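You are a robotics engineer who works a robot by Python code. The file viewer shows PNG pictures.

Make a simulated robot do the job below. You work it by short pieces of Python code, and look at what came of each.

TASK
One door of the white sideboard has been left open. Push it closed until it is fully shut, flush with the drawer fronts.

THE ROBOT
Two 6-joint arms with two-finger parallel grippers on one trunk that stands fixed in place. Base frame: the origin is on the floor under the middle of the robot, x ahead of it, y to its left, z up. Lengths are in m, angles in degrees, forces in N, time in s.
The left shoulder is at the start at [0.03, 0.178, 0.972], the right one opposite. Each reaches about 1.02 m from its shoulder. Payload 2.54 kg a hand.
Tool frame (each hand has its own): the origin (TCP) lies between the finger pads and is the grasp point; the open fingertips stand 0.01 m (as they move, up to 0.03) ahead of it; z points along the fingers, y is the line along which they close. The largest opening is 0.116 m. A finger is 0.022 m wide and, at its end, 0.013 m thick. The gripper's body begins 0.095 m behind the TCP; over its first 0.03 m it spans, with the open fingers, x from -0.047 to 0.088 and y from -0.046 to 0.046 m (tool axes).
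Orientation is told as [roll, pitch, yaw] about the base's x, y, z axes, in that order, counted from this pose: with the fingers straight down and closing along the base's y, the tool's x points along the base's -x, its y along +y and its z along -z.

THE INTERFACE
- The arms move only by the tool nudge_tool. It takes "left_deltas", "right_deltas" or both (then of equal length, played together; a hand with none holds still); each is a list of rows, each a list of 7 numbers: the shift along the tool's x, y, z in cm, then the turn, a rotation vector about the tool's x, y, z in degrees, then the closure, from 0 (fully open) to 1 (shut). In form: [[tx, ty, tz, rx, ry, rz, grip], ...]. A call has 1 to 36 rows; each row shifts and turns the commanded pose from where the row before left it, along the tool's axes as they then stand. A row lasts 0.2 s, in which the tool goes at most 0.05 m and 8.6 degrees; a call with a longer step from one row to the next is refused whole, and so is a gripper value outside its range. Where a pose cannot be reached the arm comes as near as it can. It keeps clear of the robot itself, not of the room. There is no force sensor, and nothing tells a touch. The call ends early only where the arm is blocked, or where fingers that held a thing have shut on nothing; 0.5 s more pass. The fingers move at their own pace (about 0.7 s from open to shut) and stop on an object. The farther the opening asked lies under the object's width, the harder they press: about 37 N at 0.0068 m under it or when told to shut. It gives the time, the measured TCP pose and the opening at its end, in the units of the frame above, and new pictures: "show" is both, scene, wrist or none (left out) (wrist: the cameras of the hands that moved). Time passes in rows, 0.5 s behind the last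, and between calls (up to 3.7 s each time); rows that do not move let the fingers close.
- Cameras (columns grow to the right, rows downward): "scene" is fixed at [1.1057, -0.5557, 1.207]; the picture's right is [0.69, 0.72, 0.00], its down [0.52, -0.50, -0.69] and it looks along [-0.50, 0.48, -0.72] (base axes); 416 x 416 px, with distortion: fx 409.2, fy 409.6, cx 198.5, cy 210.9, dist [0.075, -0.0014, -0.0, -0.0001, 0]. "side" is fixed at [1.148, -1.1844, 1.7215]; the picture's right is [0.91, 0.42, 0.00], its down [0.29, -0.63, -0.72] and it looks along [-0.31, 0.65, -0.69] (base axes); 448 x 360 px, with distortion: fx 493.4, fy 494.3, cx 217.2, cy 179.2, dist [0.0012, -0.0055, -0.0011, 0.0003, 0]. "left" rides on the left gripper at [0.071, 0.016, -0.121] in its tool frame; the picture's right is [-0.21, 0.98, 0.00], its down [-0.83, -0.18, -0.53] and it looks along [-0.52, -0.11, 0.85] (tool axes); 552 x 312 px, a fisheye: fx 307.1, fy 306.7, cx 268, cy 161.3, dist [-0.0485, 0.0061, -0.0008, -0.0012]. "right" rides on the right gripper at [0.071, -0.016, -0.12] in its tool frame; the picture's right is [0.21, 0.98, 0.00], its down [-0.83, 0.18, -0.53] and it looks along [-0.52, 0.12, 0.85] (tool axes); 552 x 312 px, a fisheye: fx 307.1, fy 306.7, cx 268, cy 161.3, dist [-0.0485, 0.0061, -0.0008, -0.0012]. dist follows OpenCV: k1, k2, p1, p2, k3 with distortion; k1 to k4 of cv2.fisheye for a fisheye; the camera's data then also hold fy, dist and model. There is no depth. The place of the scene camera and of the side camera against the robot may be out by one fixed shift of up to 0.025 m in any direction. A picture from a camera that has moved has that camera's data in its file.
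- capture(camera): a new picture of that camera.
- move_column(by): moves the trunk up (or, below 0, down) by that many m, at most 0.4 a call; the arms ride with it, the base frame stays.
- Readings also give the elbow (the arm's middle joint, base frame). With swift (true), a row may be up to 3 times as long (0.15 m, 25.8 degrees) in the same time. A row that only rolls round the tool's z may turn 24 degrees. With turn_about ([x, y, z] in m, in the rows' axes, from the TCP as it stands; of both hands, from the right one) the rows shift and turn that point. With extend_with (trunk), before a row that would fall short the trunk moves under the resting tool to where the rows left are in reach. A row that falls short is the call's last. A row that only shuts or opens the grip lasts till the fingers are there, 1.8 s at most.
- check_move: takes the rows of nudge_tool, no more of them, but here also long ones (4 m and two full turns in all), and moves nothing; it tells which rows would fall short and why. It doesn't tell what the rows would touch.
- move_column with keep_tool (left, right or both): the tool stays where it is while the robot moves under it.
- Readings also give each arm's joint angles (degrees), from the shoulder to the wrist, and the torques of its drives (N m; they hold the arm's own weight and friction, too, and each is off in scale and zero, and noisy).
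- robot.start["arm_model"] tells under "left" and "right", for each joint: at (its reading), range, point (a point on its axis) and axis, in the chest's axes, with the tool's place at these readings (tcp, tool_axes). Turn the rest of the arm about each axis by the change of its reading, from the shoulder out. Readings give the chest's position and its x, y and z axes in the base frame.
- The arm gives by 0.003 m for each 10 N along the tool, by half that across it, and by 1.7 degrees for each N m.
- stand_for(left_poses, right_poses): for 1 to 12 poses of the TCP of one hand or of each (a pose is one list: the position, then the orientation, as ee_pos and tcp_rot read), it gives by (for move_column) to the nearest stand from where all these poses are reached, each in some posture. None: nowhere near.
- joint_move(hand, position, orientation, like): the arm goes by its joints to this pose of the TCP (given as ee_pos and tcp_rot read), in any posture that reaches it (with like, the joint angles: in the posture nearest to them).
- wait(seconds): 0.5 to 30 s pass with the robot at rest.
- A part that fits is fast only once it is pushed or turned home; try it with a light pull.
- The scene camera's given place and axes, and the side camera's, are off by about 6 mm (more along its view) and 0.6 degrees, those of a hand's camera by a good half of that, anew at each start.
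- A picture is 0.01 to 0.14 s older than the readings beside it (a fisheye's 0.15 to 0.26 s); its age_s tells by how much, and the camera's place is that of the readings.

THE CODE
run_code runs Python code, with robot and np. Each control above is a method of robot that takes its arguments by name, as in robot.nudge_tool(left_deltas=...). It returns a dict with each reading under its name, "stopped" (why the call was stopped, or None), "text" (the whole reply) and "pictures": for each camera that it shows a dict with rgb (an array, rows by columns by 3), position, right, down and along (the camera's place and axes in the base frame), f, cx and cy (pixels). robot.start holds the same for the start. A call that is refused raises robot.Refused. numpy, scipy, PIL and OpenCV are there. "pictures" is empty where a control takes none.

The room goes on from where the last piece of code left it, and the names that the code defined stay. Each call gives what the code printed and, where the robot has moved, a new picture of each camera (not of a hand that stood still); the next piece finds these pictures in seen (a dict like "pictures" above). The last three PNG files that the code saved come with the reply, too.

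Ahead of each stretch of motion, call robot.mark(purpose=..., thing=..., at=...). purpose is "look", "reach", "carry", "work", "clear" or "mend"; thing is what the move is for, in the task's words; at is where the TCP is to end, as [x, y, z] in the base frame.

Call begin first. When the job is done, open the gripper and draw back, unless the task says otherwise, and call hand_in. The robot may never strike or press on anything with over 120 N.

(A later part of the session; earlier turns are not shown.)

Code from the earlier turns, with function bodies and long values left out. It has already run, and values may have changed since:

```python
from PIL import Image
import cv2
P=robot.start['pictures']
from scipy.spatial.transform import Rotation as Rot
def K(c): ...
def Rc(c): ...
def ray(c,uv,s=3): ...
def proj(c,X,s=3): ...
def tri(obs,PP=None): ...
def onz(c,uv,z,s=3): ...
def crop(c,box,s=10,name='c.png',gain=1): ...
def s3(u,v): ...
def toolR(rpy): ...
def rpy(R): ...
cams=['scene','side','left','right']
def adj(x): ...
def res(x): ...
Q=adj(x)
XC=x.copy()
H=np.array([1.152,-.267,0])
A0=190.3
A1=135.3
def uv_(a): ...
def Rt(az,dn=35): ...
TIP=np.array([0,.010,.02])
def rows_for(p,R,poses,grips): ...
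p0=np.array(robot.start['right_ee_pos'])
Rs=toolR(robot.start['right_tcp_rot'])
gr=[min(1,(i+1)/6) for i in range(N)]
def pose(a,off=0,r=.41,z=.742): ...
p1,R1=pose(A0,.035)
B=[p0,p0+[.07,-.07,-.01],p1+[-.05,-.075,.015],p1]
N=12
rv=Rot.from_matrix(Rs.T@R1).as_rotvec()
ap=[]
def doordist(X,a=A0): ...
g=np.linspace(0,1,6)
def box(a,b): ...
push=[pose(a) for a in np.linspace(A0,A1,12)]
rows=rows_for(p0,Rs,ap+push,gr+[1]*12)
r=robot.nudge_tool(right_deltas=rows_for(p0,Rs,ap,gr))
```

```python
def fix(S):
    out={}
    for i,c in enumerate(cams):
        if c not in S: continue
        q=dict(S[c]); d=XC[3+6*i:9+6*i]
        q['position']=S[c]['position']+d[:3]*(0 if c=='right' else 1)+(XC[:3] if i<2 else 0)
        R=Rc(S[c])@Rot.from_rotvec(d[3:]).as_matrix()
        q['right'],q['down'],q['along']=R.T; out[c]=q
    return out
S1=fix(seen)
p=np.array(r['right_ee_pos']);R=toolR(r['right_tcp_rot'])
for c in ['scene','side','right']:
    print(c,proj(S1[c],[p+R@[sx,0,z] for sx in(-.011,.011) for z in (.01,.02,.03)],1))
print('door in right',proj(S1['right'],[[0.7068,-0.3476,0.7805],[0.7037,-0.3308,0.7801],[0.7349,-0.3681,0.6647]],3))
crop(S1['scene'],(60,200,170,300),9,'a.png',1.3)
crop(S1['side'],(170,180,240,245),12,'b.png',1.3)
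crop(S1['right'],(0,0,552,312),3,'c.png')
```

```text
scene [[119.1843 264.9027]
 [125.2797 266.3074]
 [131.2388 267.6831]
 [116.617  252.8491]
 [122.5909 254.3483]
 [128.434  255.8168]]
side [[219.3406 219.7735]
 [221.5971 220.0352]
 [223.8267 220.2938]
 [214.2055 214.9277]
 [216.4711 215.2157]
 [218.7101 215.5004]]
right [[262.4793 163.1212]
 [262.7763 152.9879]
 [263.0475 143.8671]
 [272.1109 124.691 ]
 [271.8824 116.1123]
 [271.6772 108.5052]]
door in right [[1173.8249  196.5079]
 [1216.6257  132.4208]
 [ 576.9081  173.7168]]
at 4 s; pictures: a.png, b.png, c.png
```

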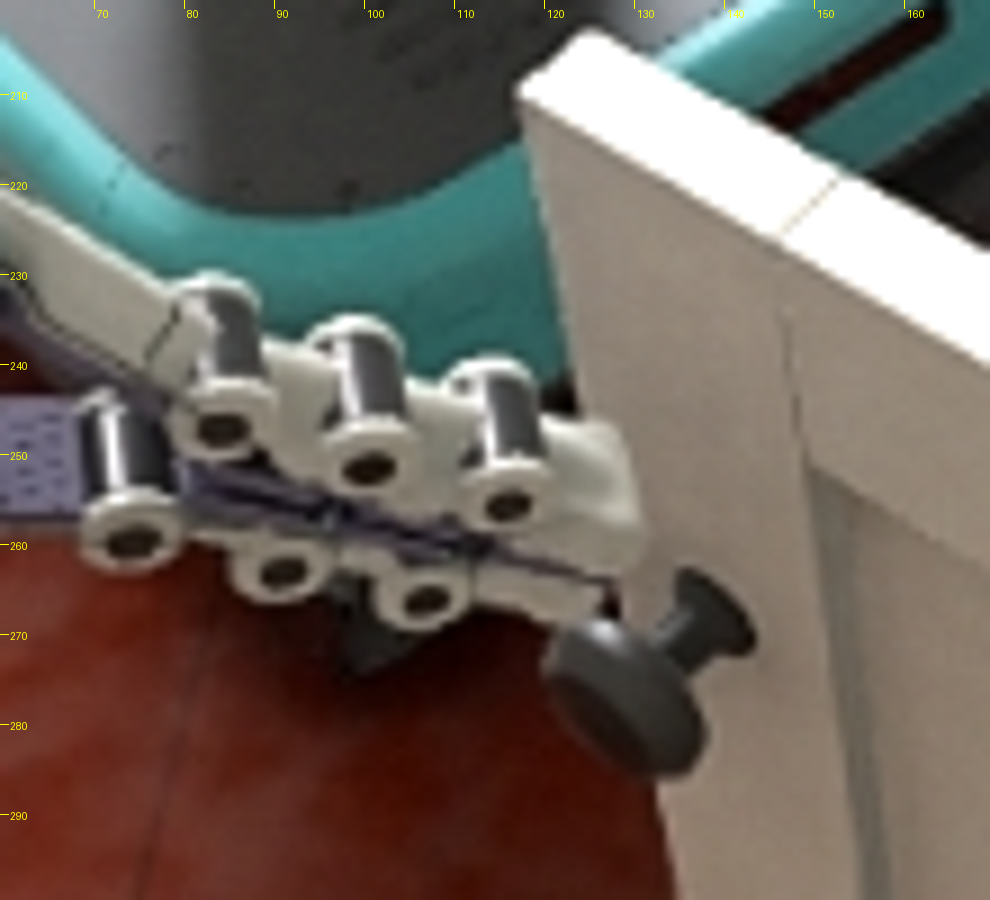

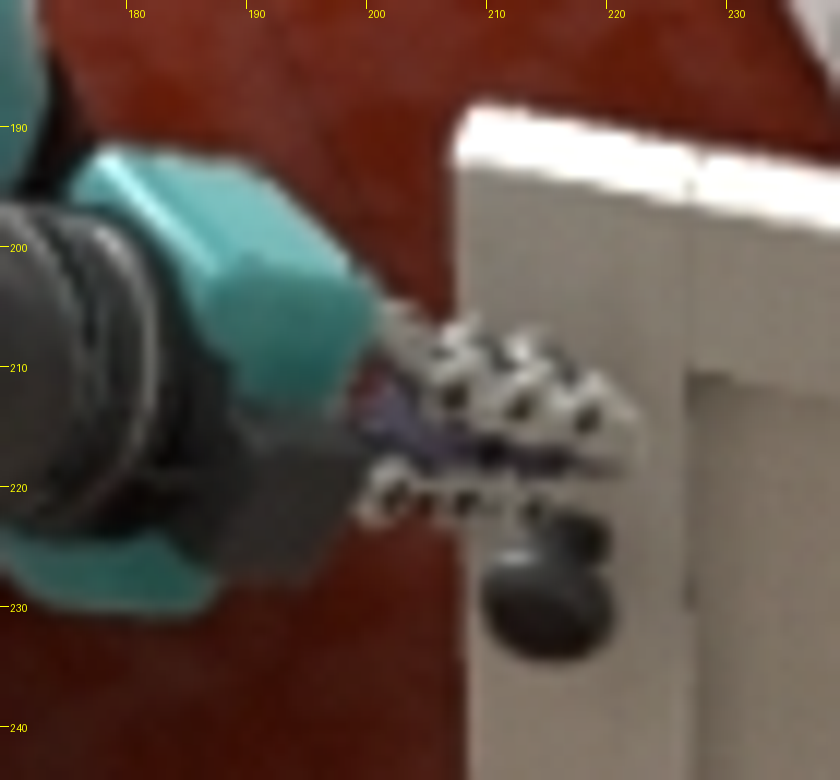

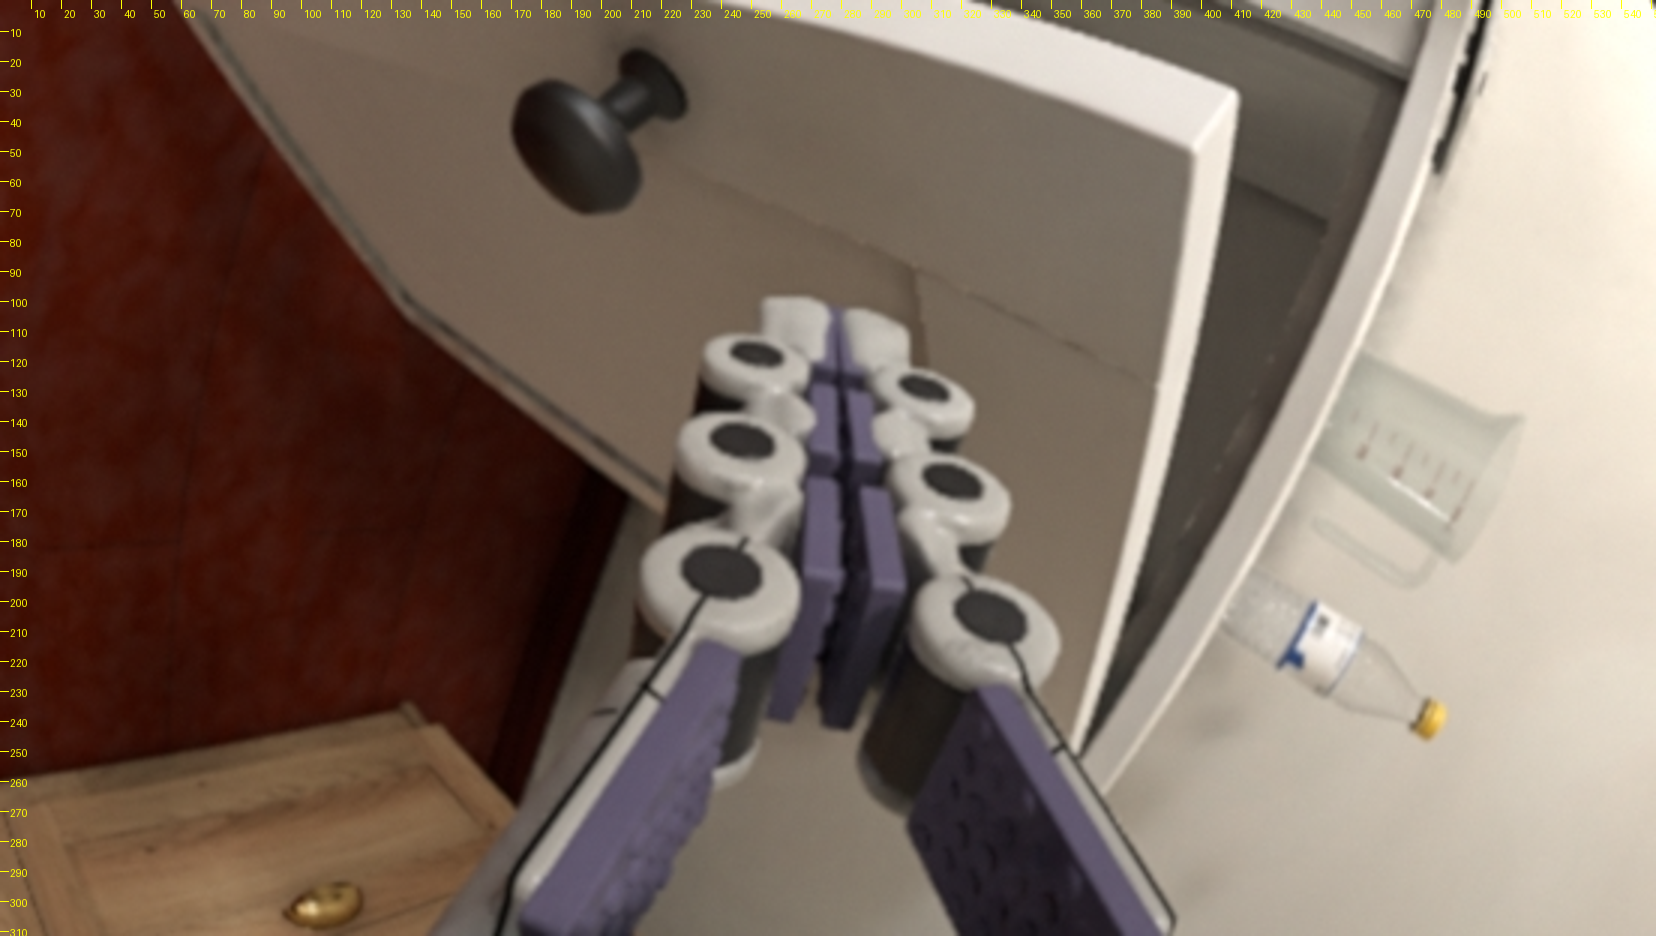

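```python
def fix(S):
    out={}
    for i,c in enumerate(cams):
        if c not in S: continue
        q=dict(S[c]); d=XC[3+6*i:9+6*i]
        q['position']=S[c]['position']+Rc(S[c])@Rc(P[c]).T@d[:3]+(XC[:3] if i<2 else 0)
        R=Rc(S[c])@Rot.from_rotvec(d[3:]).as_matrix()
        q['right'],q['down'],q['along']=R.T; out[c]=q
    return out
S1=fix(seen)
print('door in right',proj(S1['right'],[[0.7068,-0.3476,0.7805],[0.7037,-0.3308,0.7801],[0.7349,-0.3681,0.6647]],3))
TIP=np.array([0,.011,.023])
AE=A1+2.2
L=.031+np.radians(A0-AE)*.41
st=np.array([1,1.2,1.2,1.4,1.8,2.2]+[2.5]*10+[2.2,1.9,1.6,1.3,1,.7]);s=np.cumsum(st)/st.sum()*L
push=[pose(A0,.031-v) if v<.031 else pose(A0-np.degrees((v-.031)/.41)) for v in s]
rows=rows_for(p1,R1,push,[1]*len(push))
ck=robot.check_move(right_deltas=rows)['text'];print(ck)
if 'every row' in ck:
    robot.mark(purpose='work',thing='open door of the white sideboard',at=push[-1][0].tolist())
    r=robot.nudge_tool(right_deltas=rows);print(r['text'],push[-1][0],rpy(push[-1][1]))
```

```text
door in right [[1206.5742  156.3686]
 [1246.2948   95.2463]
 [ 585.8718  144.628 ]]
every row is in reach
t: 9.0
left_ee_pos: [0.5596, 0.1, 0.8113]
left_tcp_rot: [0.0, 0.1, 0.0]
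left_opening: 0.1157
left_joint angles: [-8.5, 31.4, 0.0, 130.7, 0.0, 89.9, 8.4]
left_joint torques: [-0.12, -24.19, 0.92, -9.75, 0.14, 0.29, 0.13]
left_elbow: [0.2143, 0.1518, 1.2738]
right_ee_pos: [0.8307, -0.0066, 0.75]
right_tcp_rot: [49.8, 0.2, -43.9]
right_opening: 0.0
right_joint angles: [-3.1, 65.0, 0.0, 130.1, 39.4, 56.0, 34.4]
right_joint torques: [0.23, -30.03, -0.08, -11.71, 1.11, -0.71, -0.06]
right_elbow: [0.3496, -0.1601, 1.1205]
right joints allow a turn about the tool's z of: [130.0, -200.0]
trunk travel left (down, up): [-0.02, 0.52]
chest position: [0.0046, 0.0001, 0.9712]
chest axes: [[1.0, 0.0, -0.0038], [0.0, 1.0, 0.0], [0.0038, 0.0, 1.0]] [ 0.8326 -0.0078  0.7484] [ 50.     0.   -43.98]
at 9 s; pictures: scene, right, side
```

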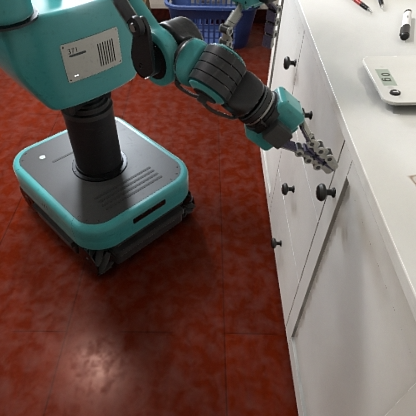

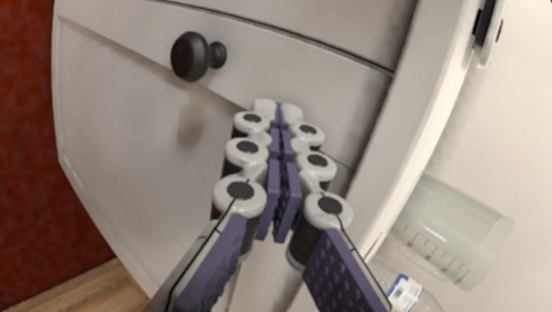

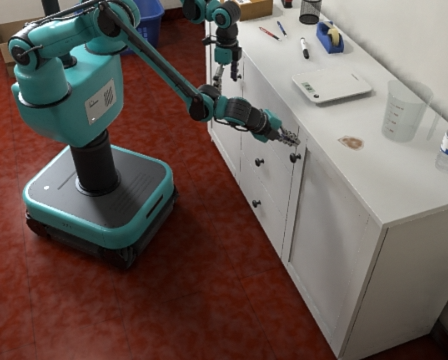

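```python
S=dict(seen);S['left']=robot.capture(camera='left')['pictures']['left']
S2=fix(S)
crop(S2['scene'],(250,40,400,350),5,'a.png')
crop(S2['left'],(0,0,552,312),3,'b.png')
crop(S2['right'],(0,0,552,312),3,'c.png')
def blob(c,uv,rad=14,th=70):
    a=c['rgb'].astype(float);x,y=map(int,uv);w=a[y-rad:y+rad+1,x-rad:x+rad+1].max(2)
    m=(w<th).astype(np.uint8);n,l,stt,ce=cv2.connectedComponentsWithStats(m)
    i=1+np.argmax(stt[1:,4]);return s3(*(ce[i]+[x-rad,y-rad]))
u,n=uv_(A1)
for nm,PP,a,b in [('door',S2,(325,192),(295,157)),('k1',Q,(304,115),(262,113)),('k2',Q,(287,189),(259,162))]:
    X,e=tri(dict(scene=blob(PP['scene'],a,th=95),side=blob(PP['side'],b,8,th=95)),PP);print(nm,X,e,(X-H)@u,(X-H)@n)
```

```text
door [0.8397 0.0156 0.6649] [0.0001, 0.0001] 0.42071139804835594 0.0188106030121698
k1 [0.6567 0.199  0.6648] [0.0001, 0.0001] 0.6798231752016985 0.017176084993087908
k2 [0.6582 0.1943 0.4347] [0.0007, 0.0007] 0.6754728646742338 0.019416732090282454
at 9 s; pictures: a.png, b.png, c.png
```

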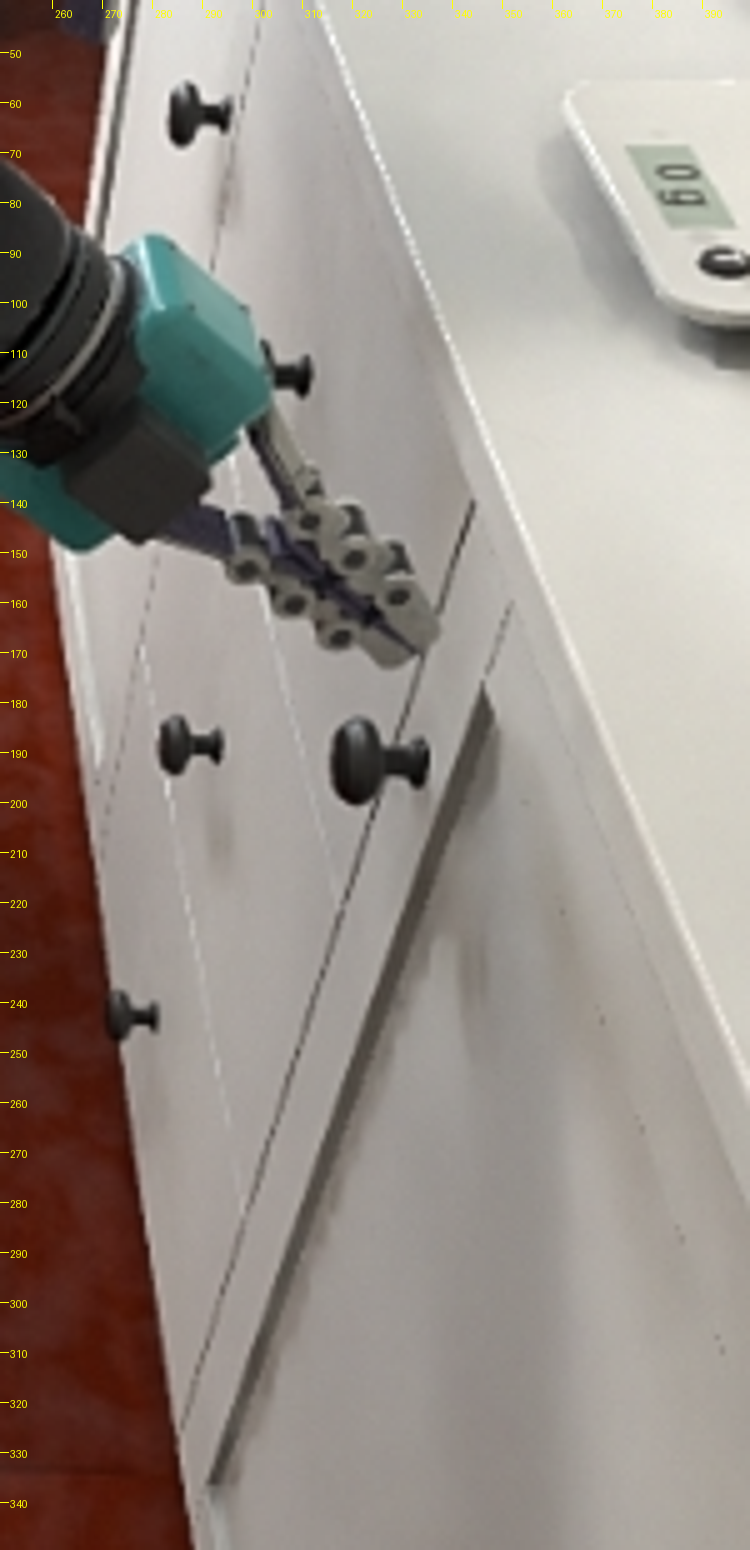

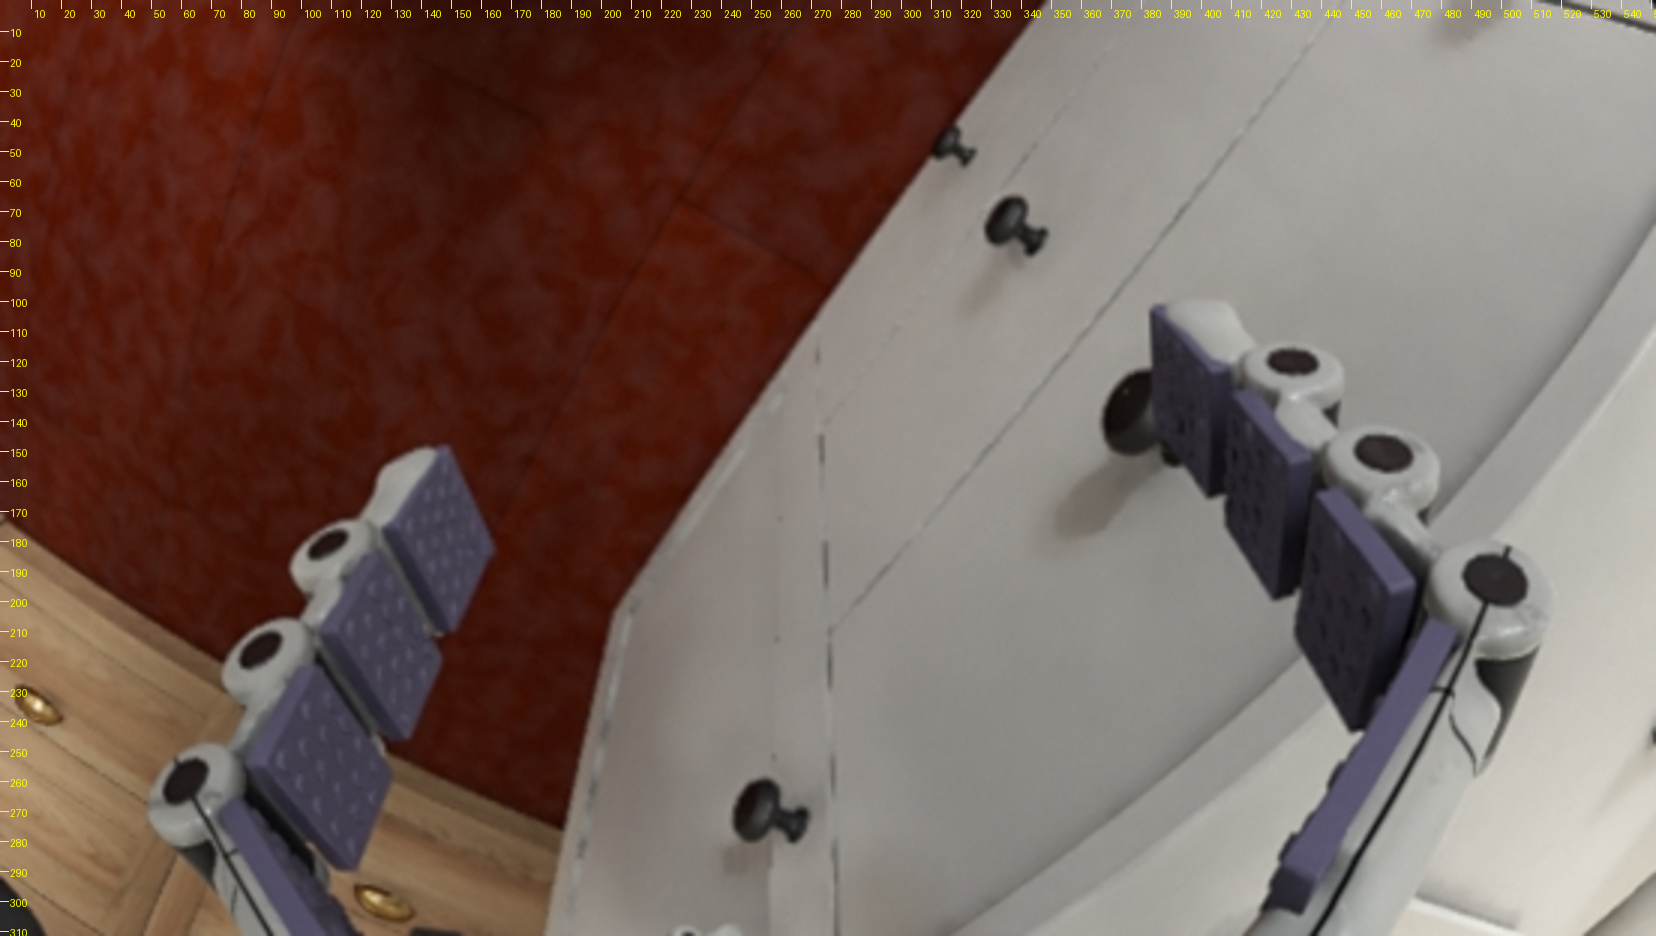

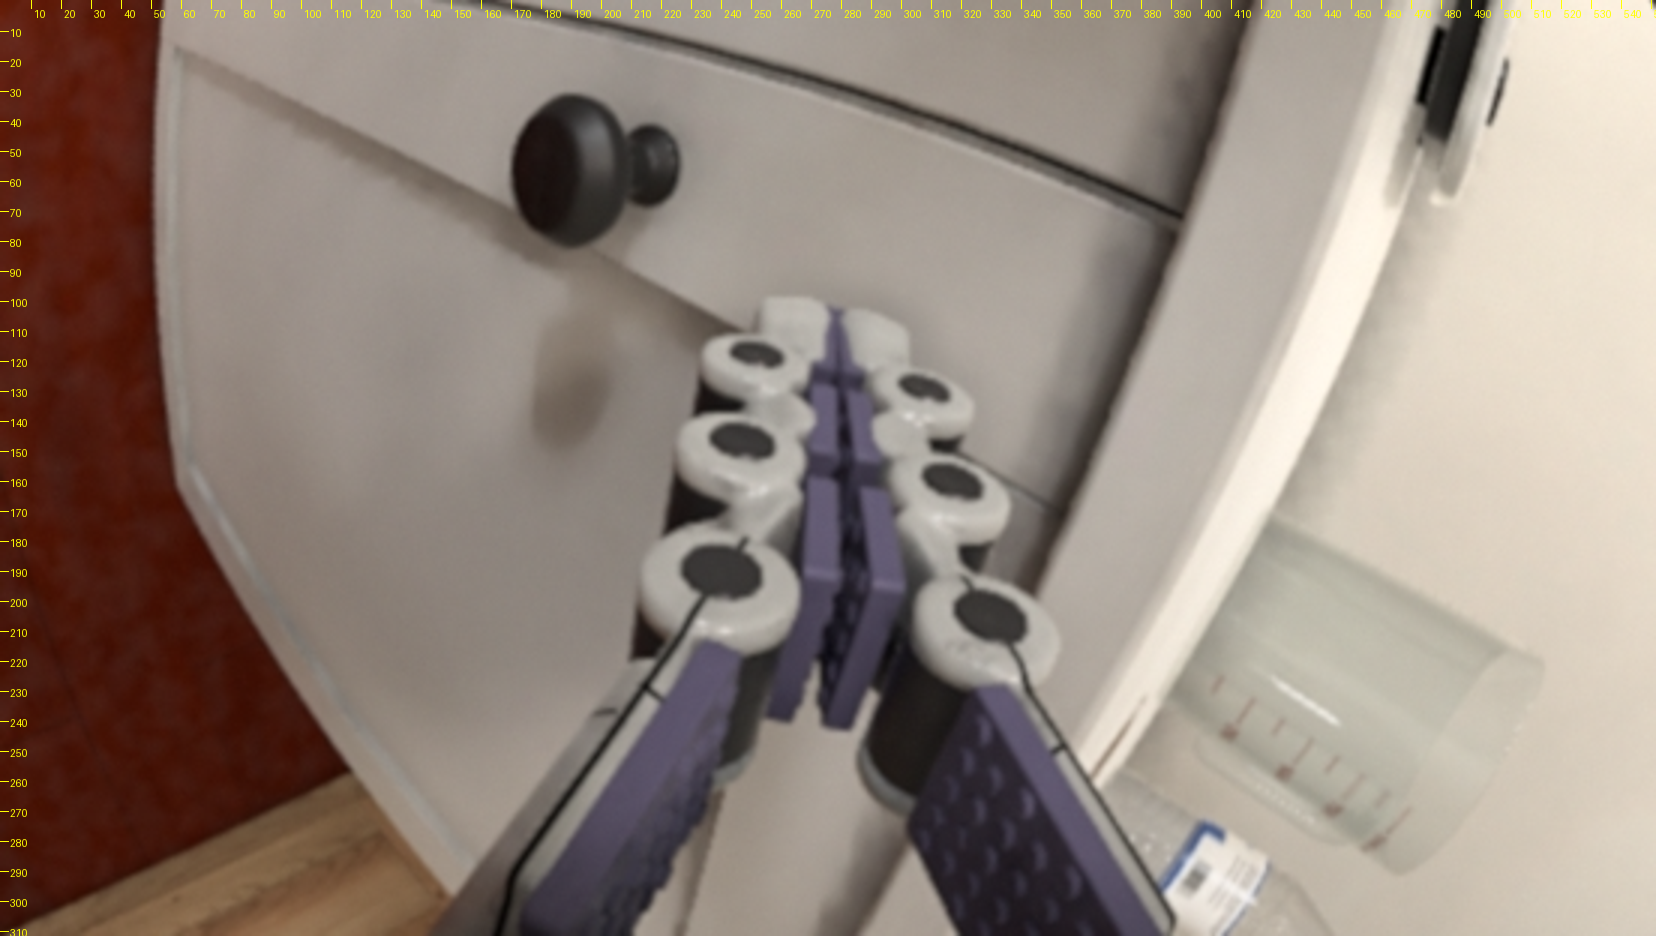

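```python
from scipy.ndimage import map_coordinates
def step(c):
    u,n=uv_(A1);g=c['rgb'][:,:,1].astype(float);out=[]
    offs=np.linspace(.025,-.02,181)
    for rr in np.r_[np.arange(.395,.445,.002),np.arange(.465,.60,.002)]:
        uv=proj(c,H+u*rr+[0,0,.08]+offs[:,None]*n,1)
        v=map_coordinates(g,[uv[:,1],uv[:,0]],order=1);th=(v[:20].mean()+np.median(v[-40:]))/2
        out.append((rr,offs[np.argmax(v>th)]))
    o=np.array(out);A=np.c_[np.ones(len(o)),o[:,0],o[:,0]<.455]
    return round(np.linalg.lstsq(A,o[:,1],rcond=None)[0][2]*1000,2)
print({c:step(S2[c]) for c in ['scene','side','left']},'mm')
```

```text
{'scene': np.float64(-0.2), 'side': np.float64(-0.78), 'left': np.float64(0.13)} mm
at 9 s; pictures: none, as the robot has not moved
```

```python
pe,Re=push[-1];u,n=uv_(A1)
ts=[.08,.22,.39,.57,.74,.89,1]
back=[(pe+(n*.16+[-.03,.03,.03])*t,Re) for t in ts]
rows=rows_for(pe,Re,back,[1,1,.8,.5,.2,0,0])
ck=robot.check_move(right_deltas=rows)['text'];print(ck)
if 'every row' in ck:
    robot.mark(purpose='clear',thing='door of the white sideboard',at=back[-1][0].tolist())
    r=robot.nudge_tool(right_deltas=rows);print(r['text'])
```

```text
every row is in reach
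t: 11.0
left_ee_pos: [0.5597, 0.0998, 0.8112]
left_tcp_rot: [0.0, 0.1, 0.0]
left_opening: 0.1157
left_joint angles: [-8.4, 31.5, 0.0, 130.7, 0.0, 89.9, 8.4]
left_joint torques: [-0.02, -24.42, 1.12, -9.59, 0.11, 0.22, 0.21]
left_elbow: [0.2115, 0.1512, 1.2759]
right_ee_pos: [0.6894, -0.0911, 0.7793]
right_tcp_rot: [49.8, 0.0, -44.2]
right_opening: 0.1161
right_joint angles: [5.1, 46.0, 0.0, 147.9, 42.6, 61.0, 27.5]
right_joint torques: [-0.45, -22.84, 0.11, -9.37, 0.99, -0.53, 0.0]
right_elbow: [0.2795, -0.2002, 1.2162]
right joints allow a turn about the tool's z of: [140.0, -200.0]
trunk travel left (down, up): [-0.02, 0.52]
chest position: [0.0042, -0.0002, 0.9711]
chest axes: [[1.0, 0.0, -0.0034], [0.0, 1.0, 0.0003], [0.0034, -0.0003, 1.0]]
at 11 s; pictures: scene, right, side
```

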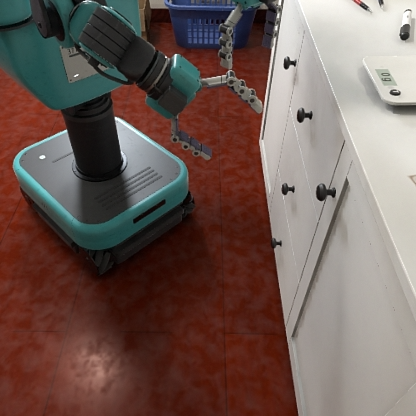

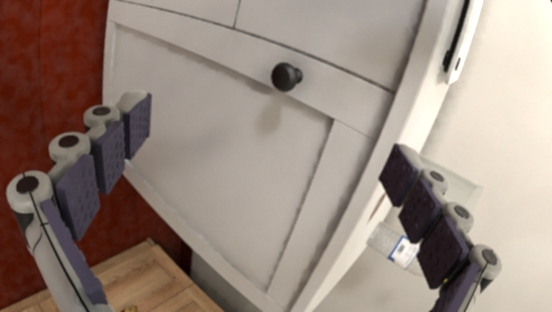

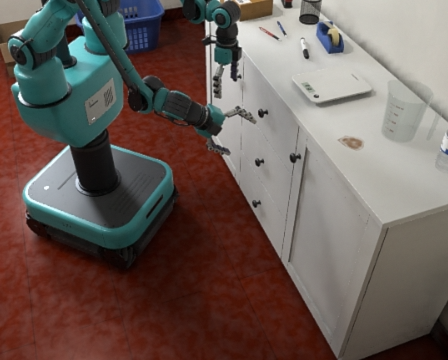

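```python
S=dict(seen);S['left']=robot.capture(camera='left')['pictures']['left']
S3=fix(S)
print({c:step(S3[c]) for c in ['scene','side','left']},'mm')
print(blob(S2['scene'],(325,192),th=95),blob(S3['scene'],(325,192),th=95))
Image.fromarray(np.hstack([P['side']['rgb'][:,180:],S3['side']['rgb'][:,180:]])).resize((1340,900),Image.BICUBIC).save('a.png')
```

```text
{'scene': np.float64(-0.26), 'side': np.float64(-0.69), 'left': np.float64(0.37)} mm
(np.float64(973.5294117647059), np.float64(578.7647058823529)) (np.float64(973.6146341463414), np.float64(578.7121951219513))
at 11 s; pictures: a.png
```

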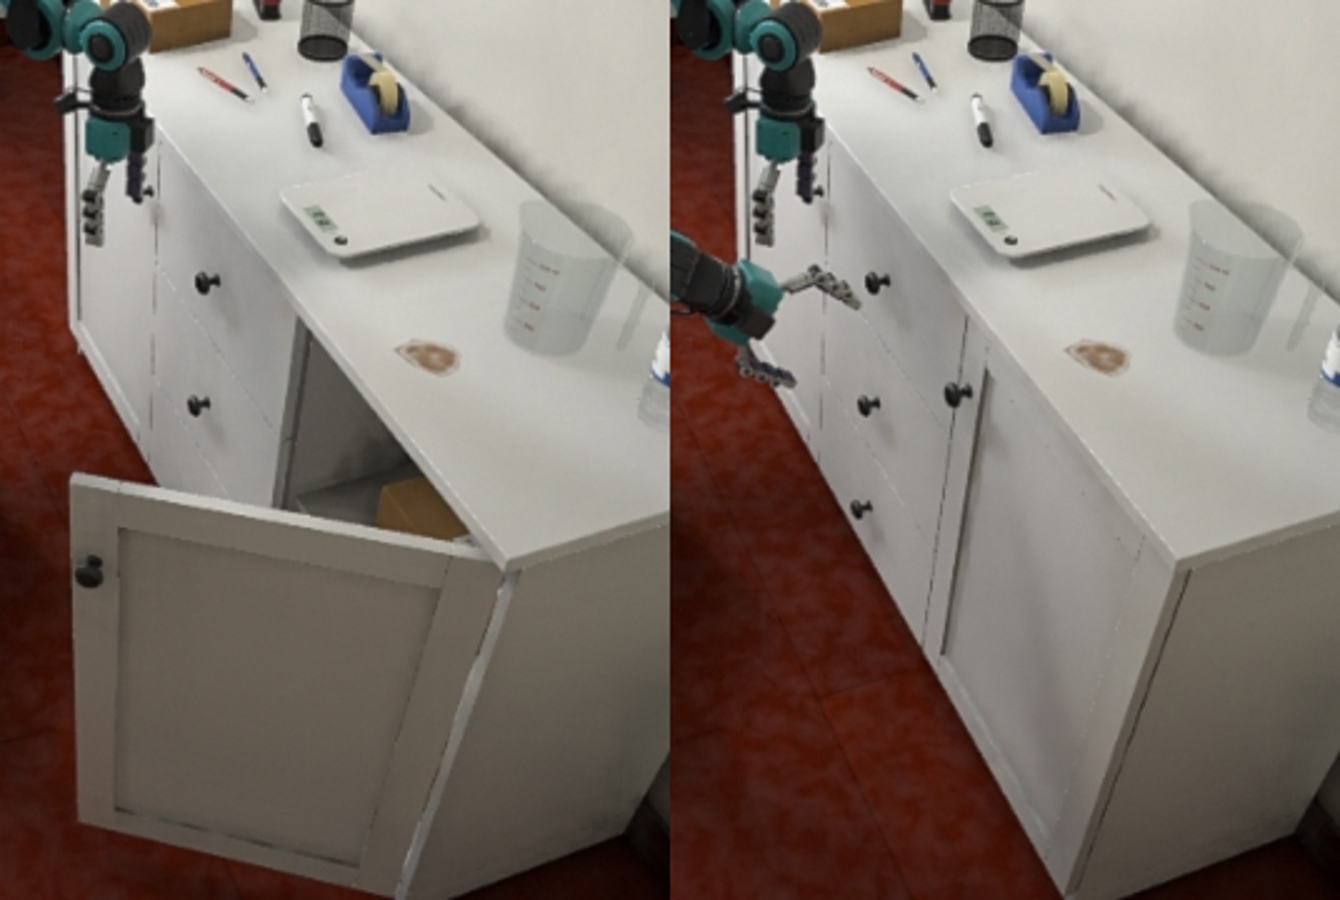

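Request:
hand_in()

```text
Handed in.
```

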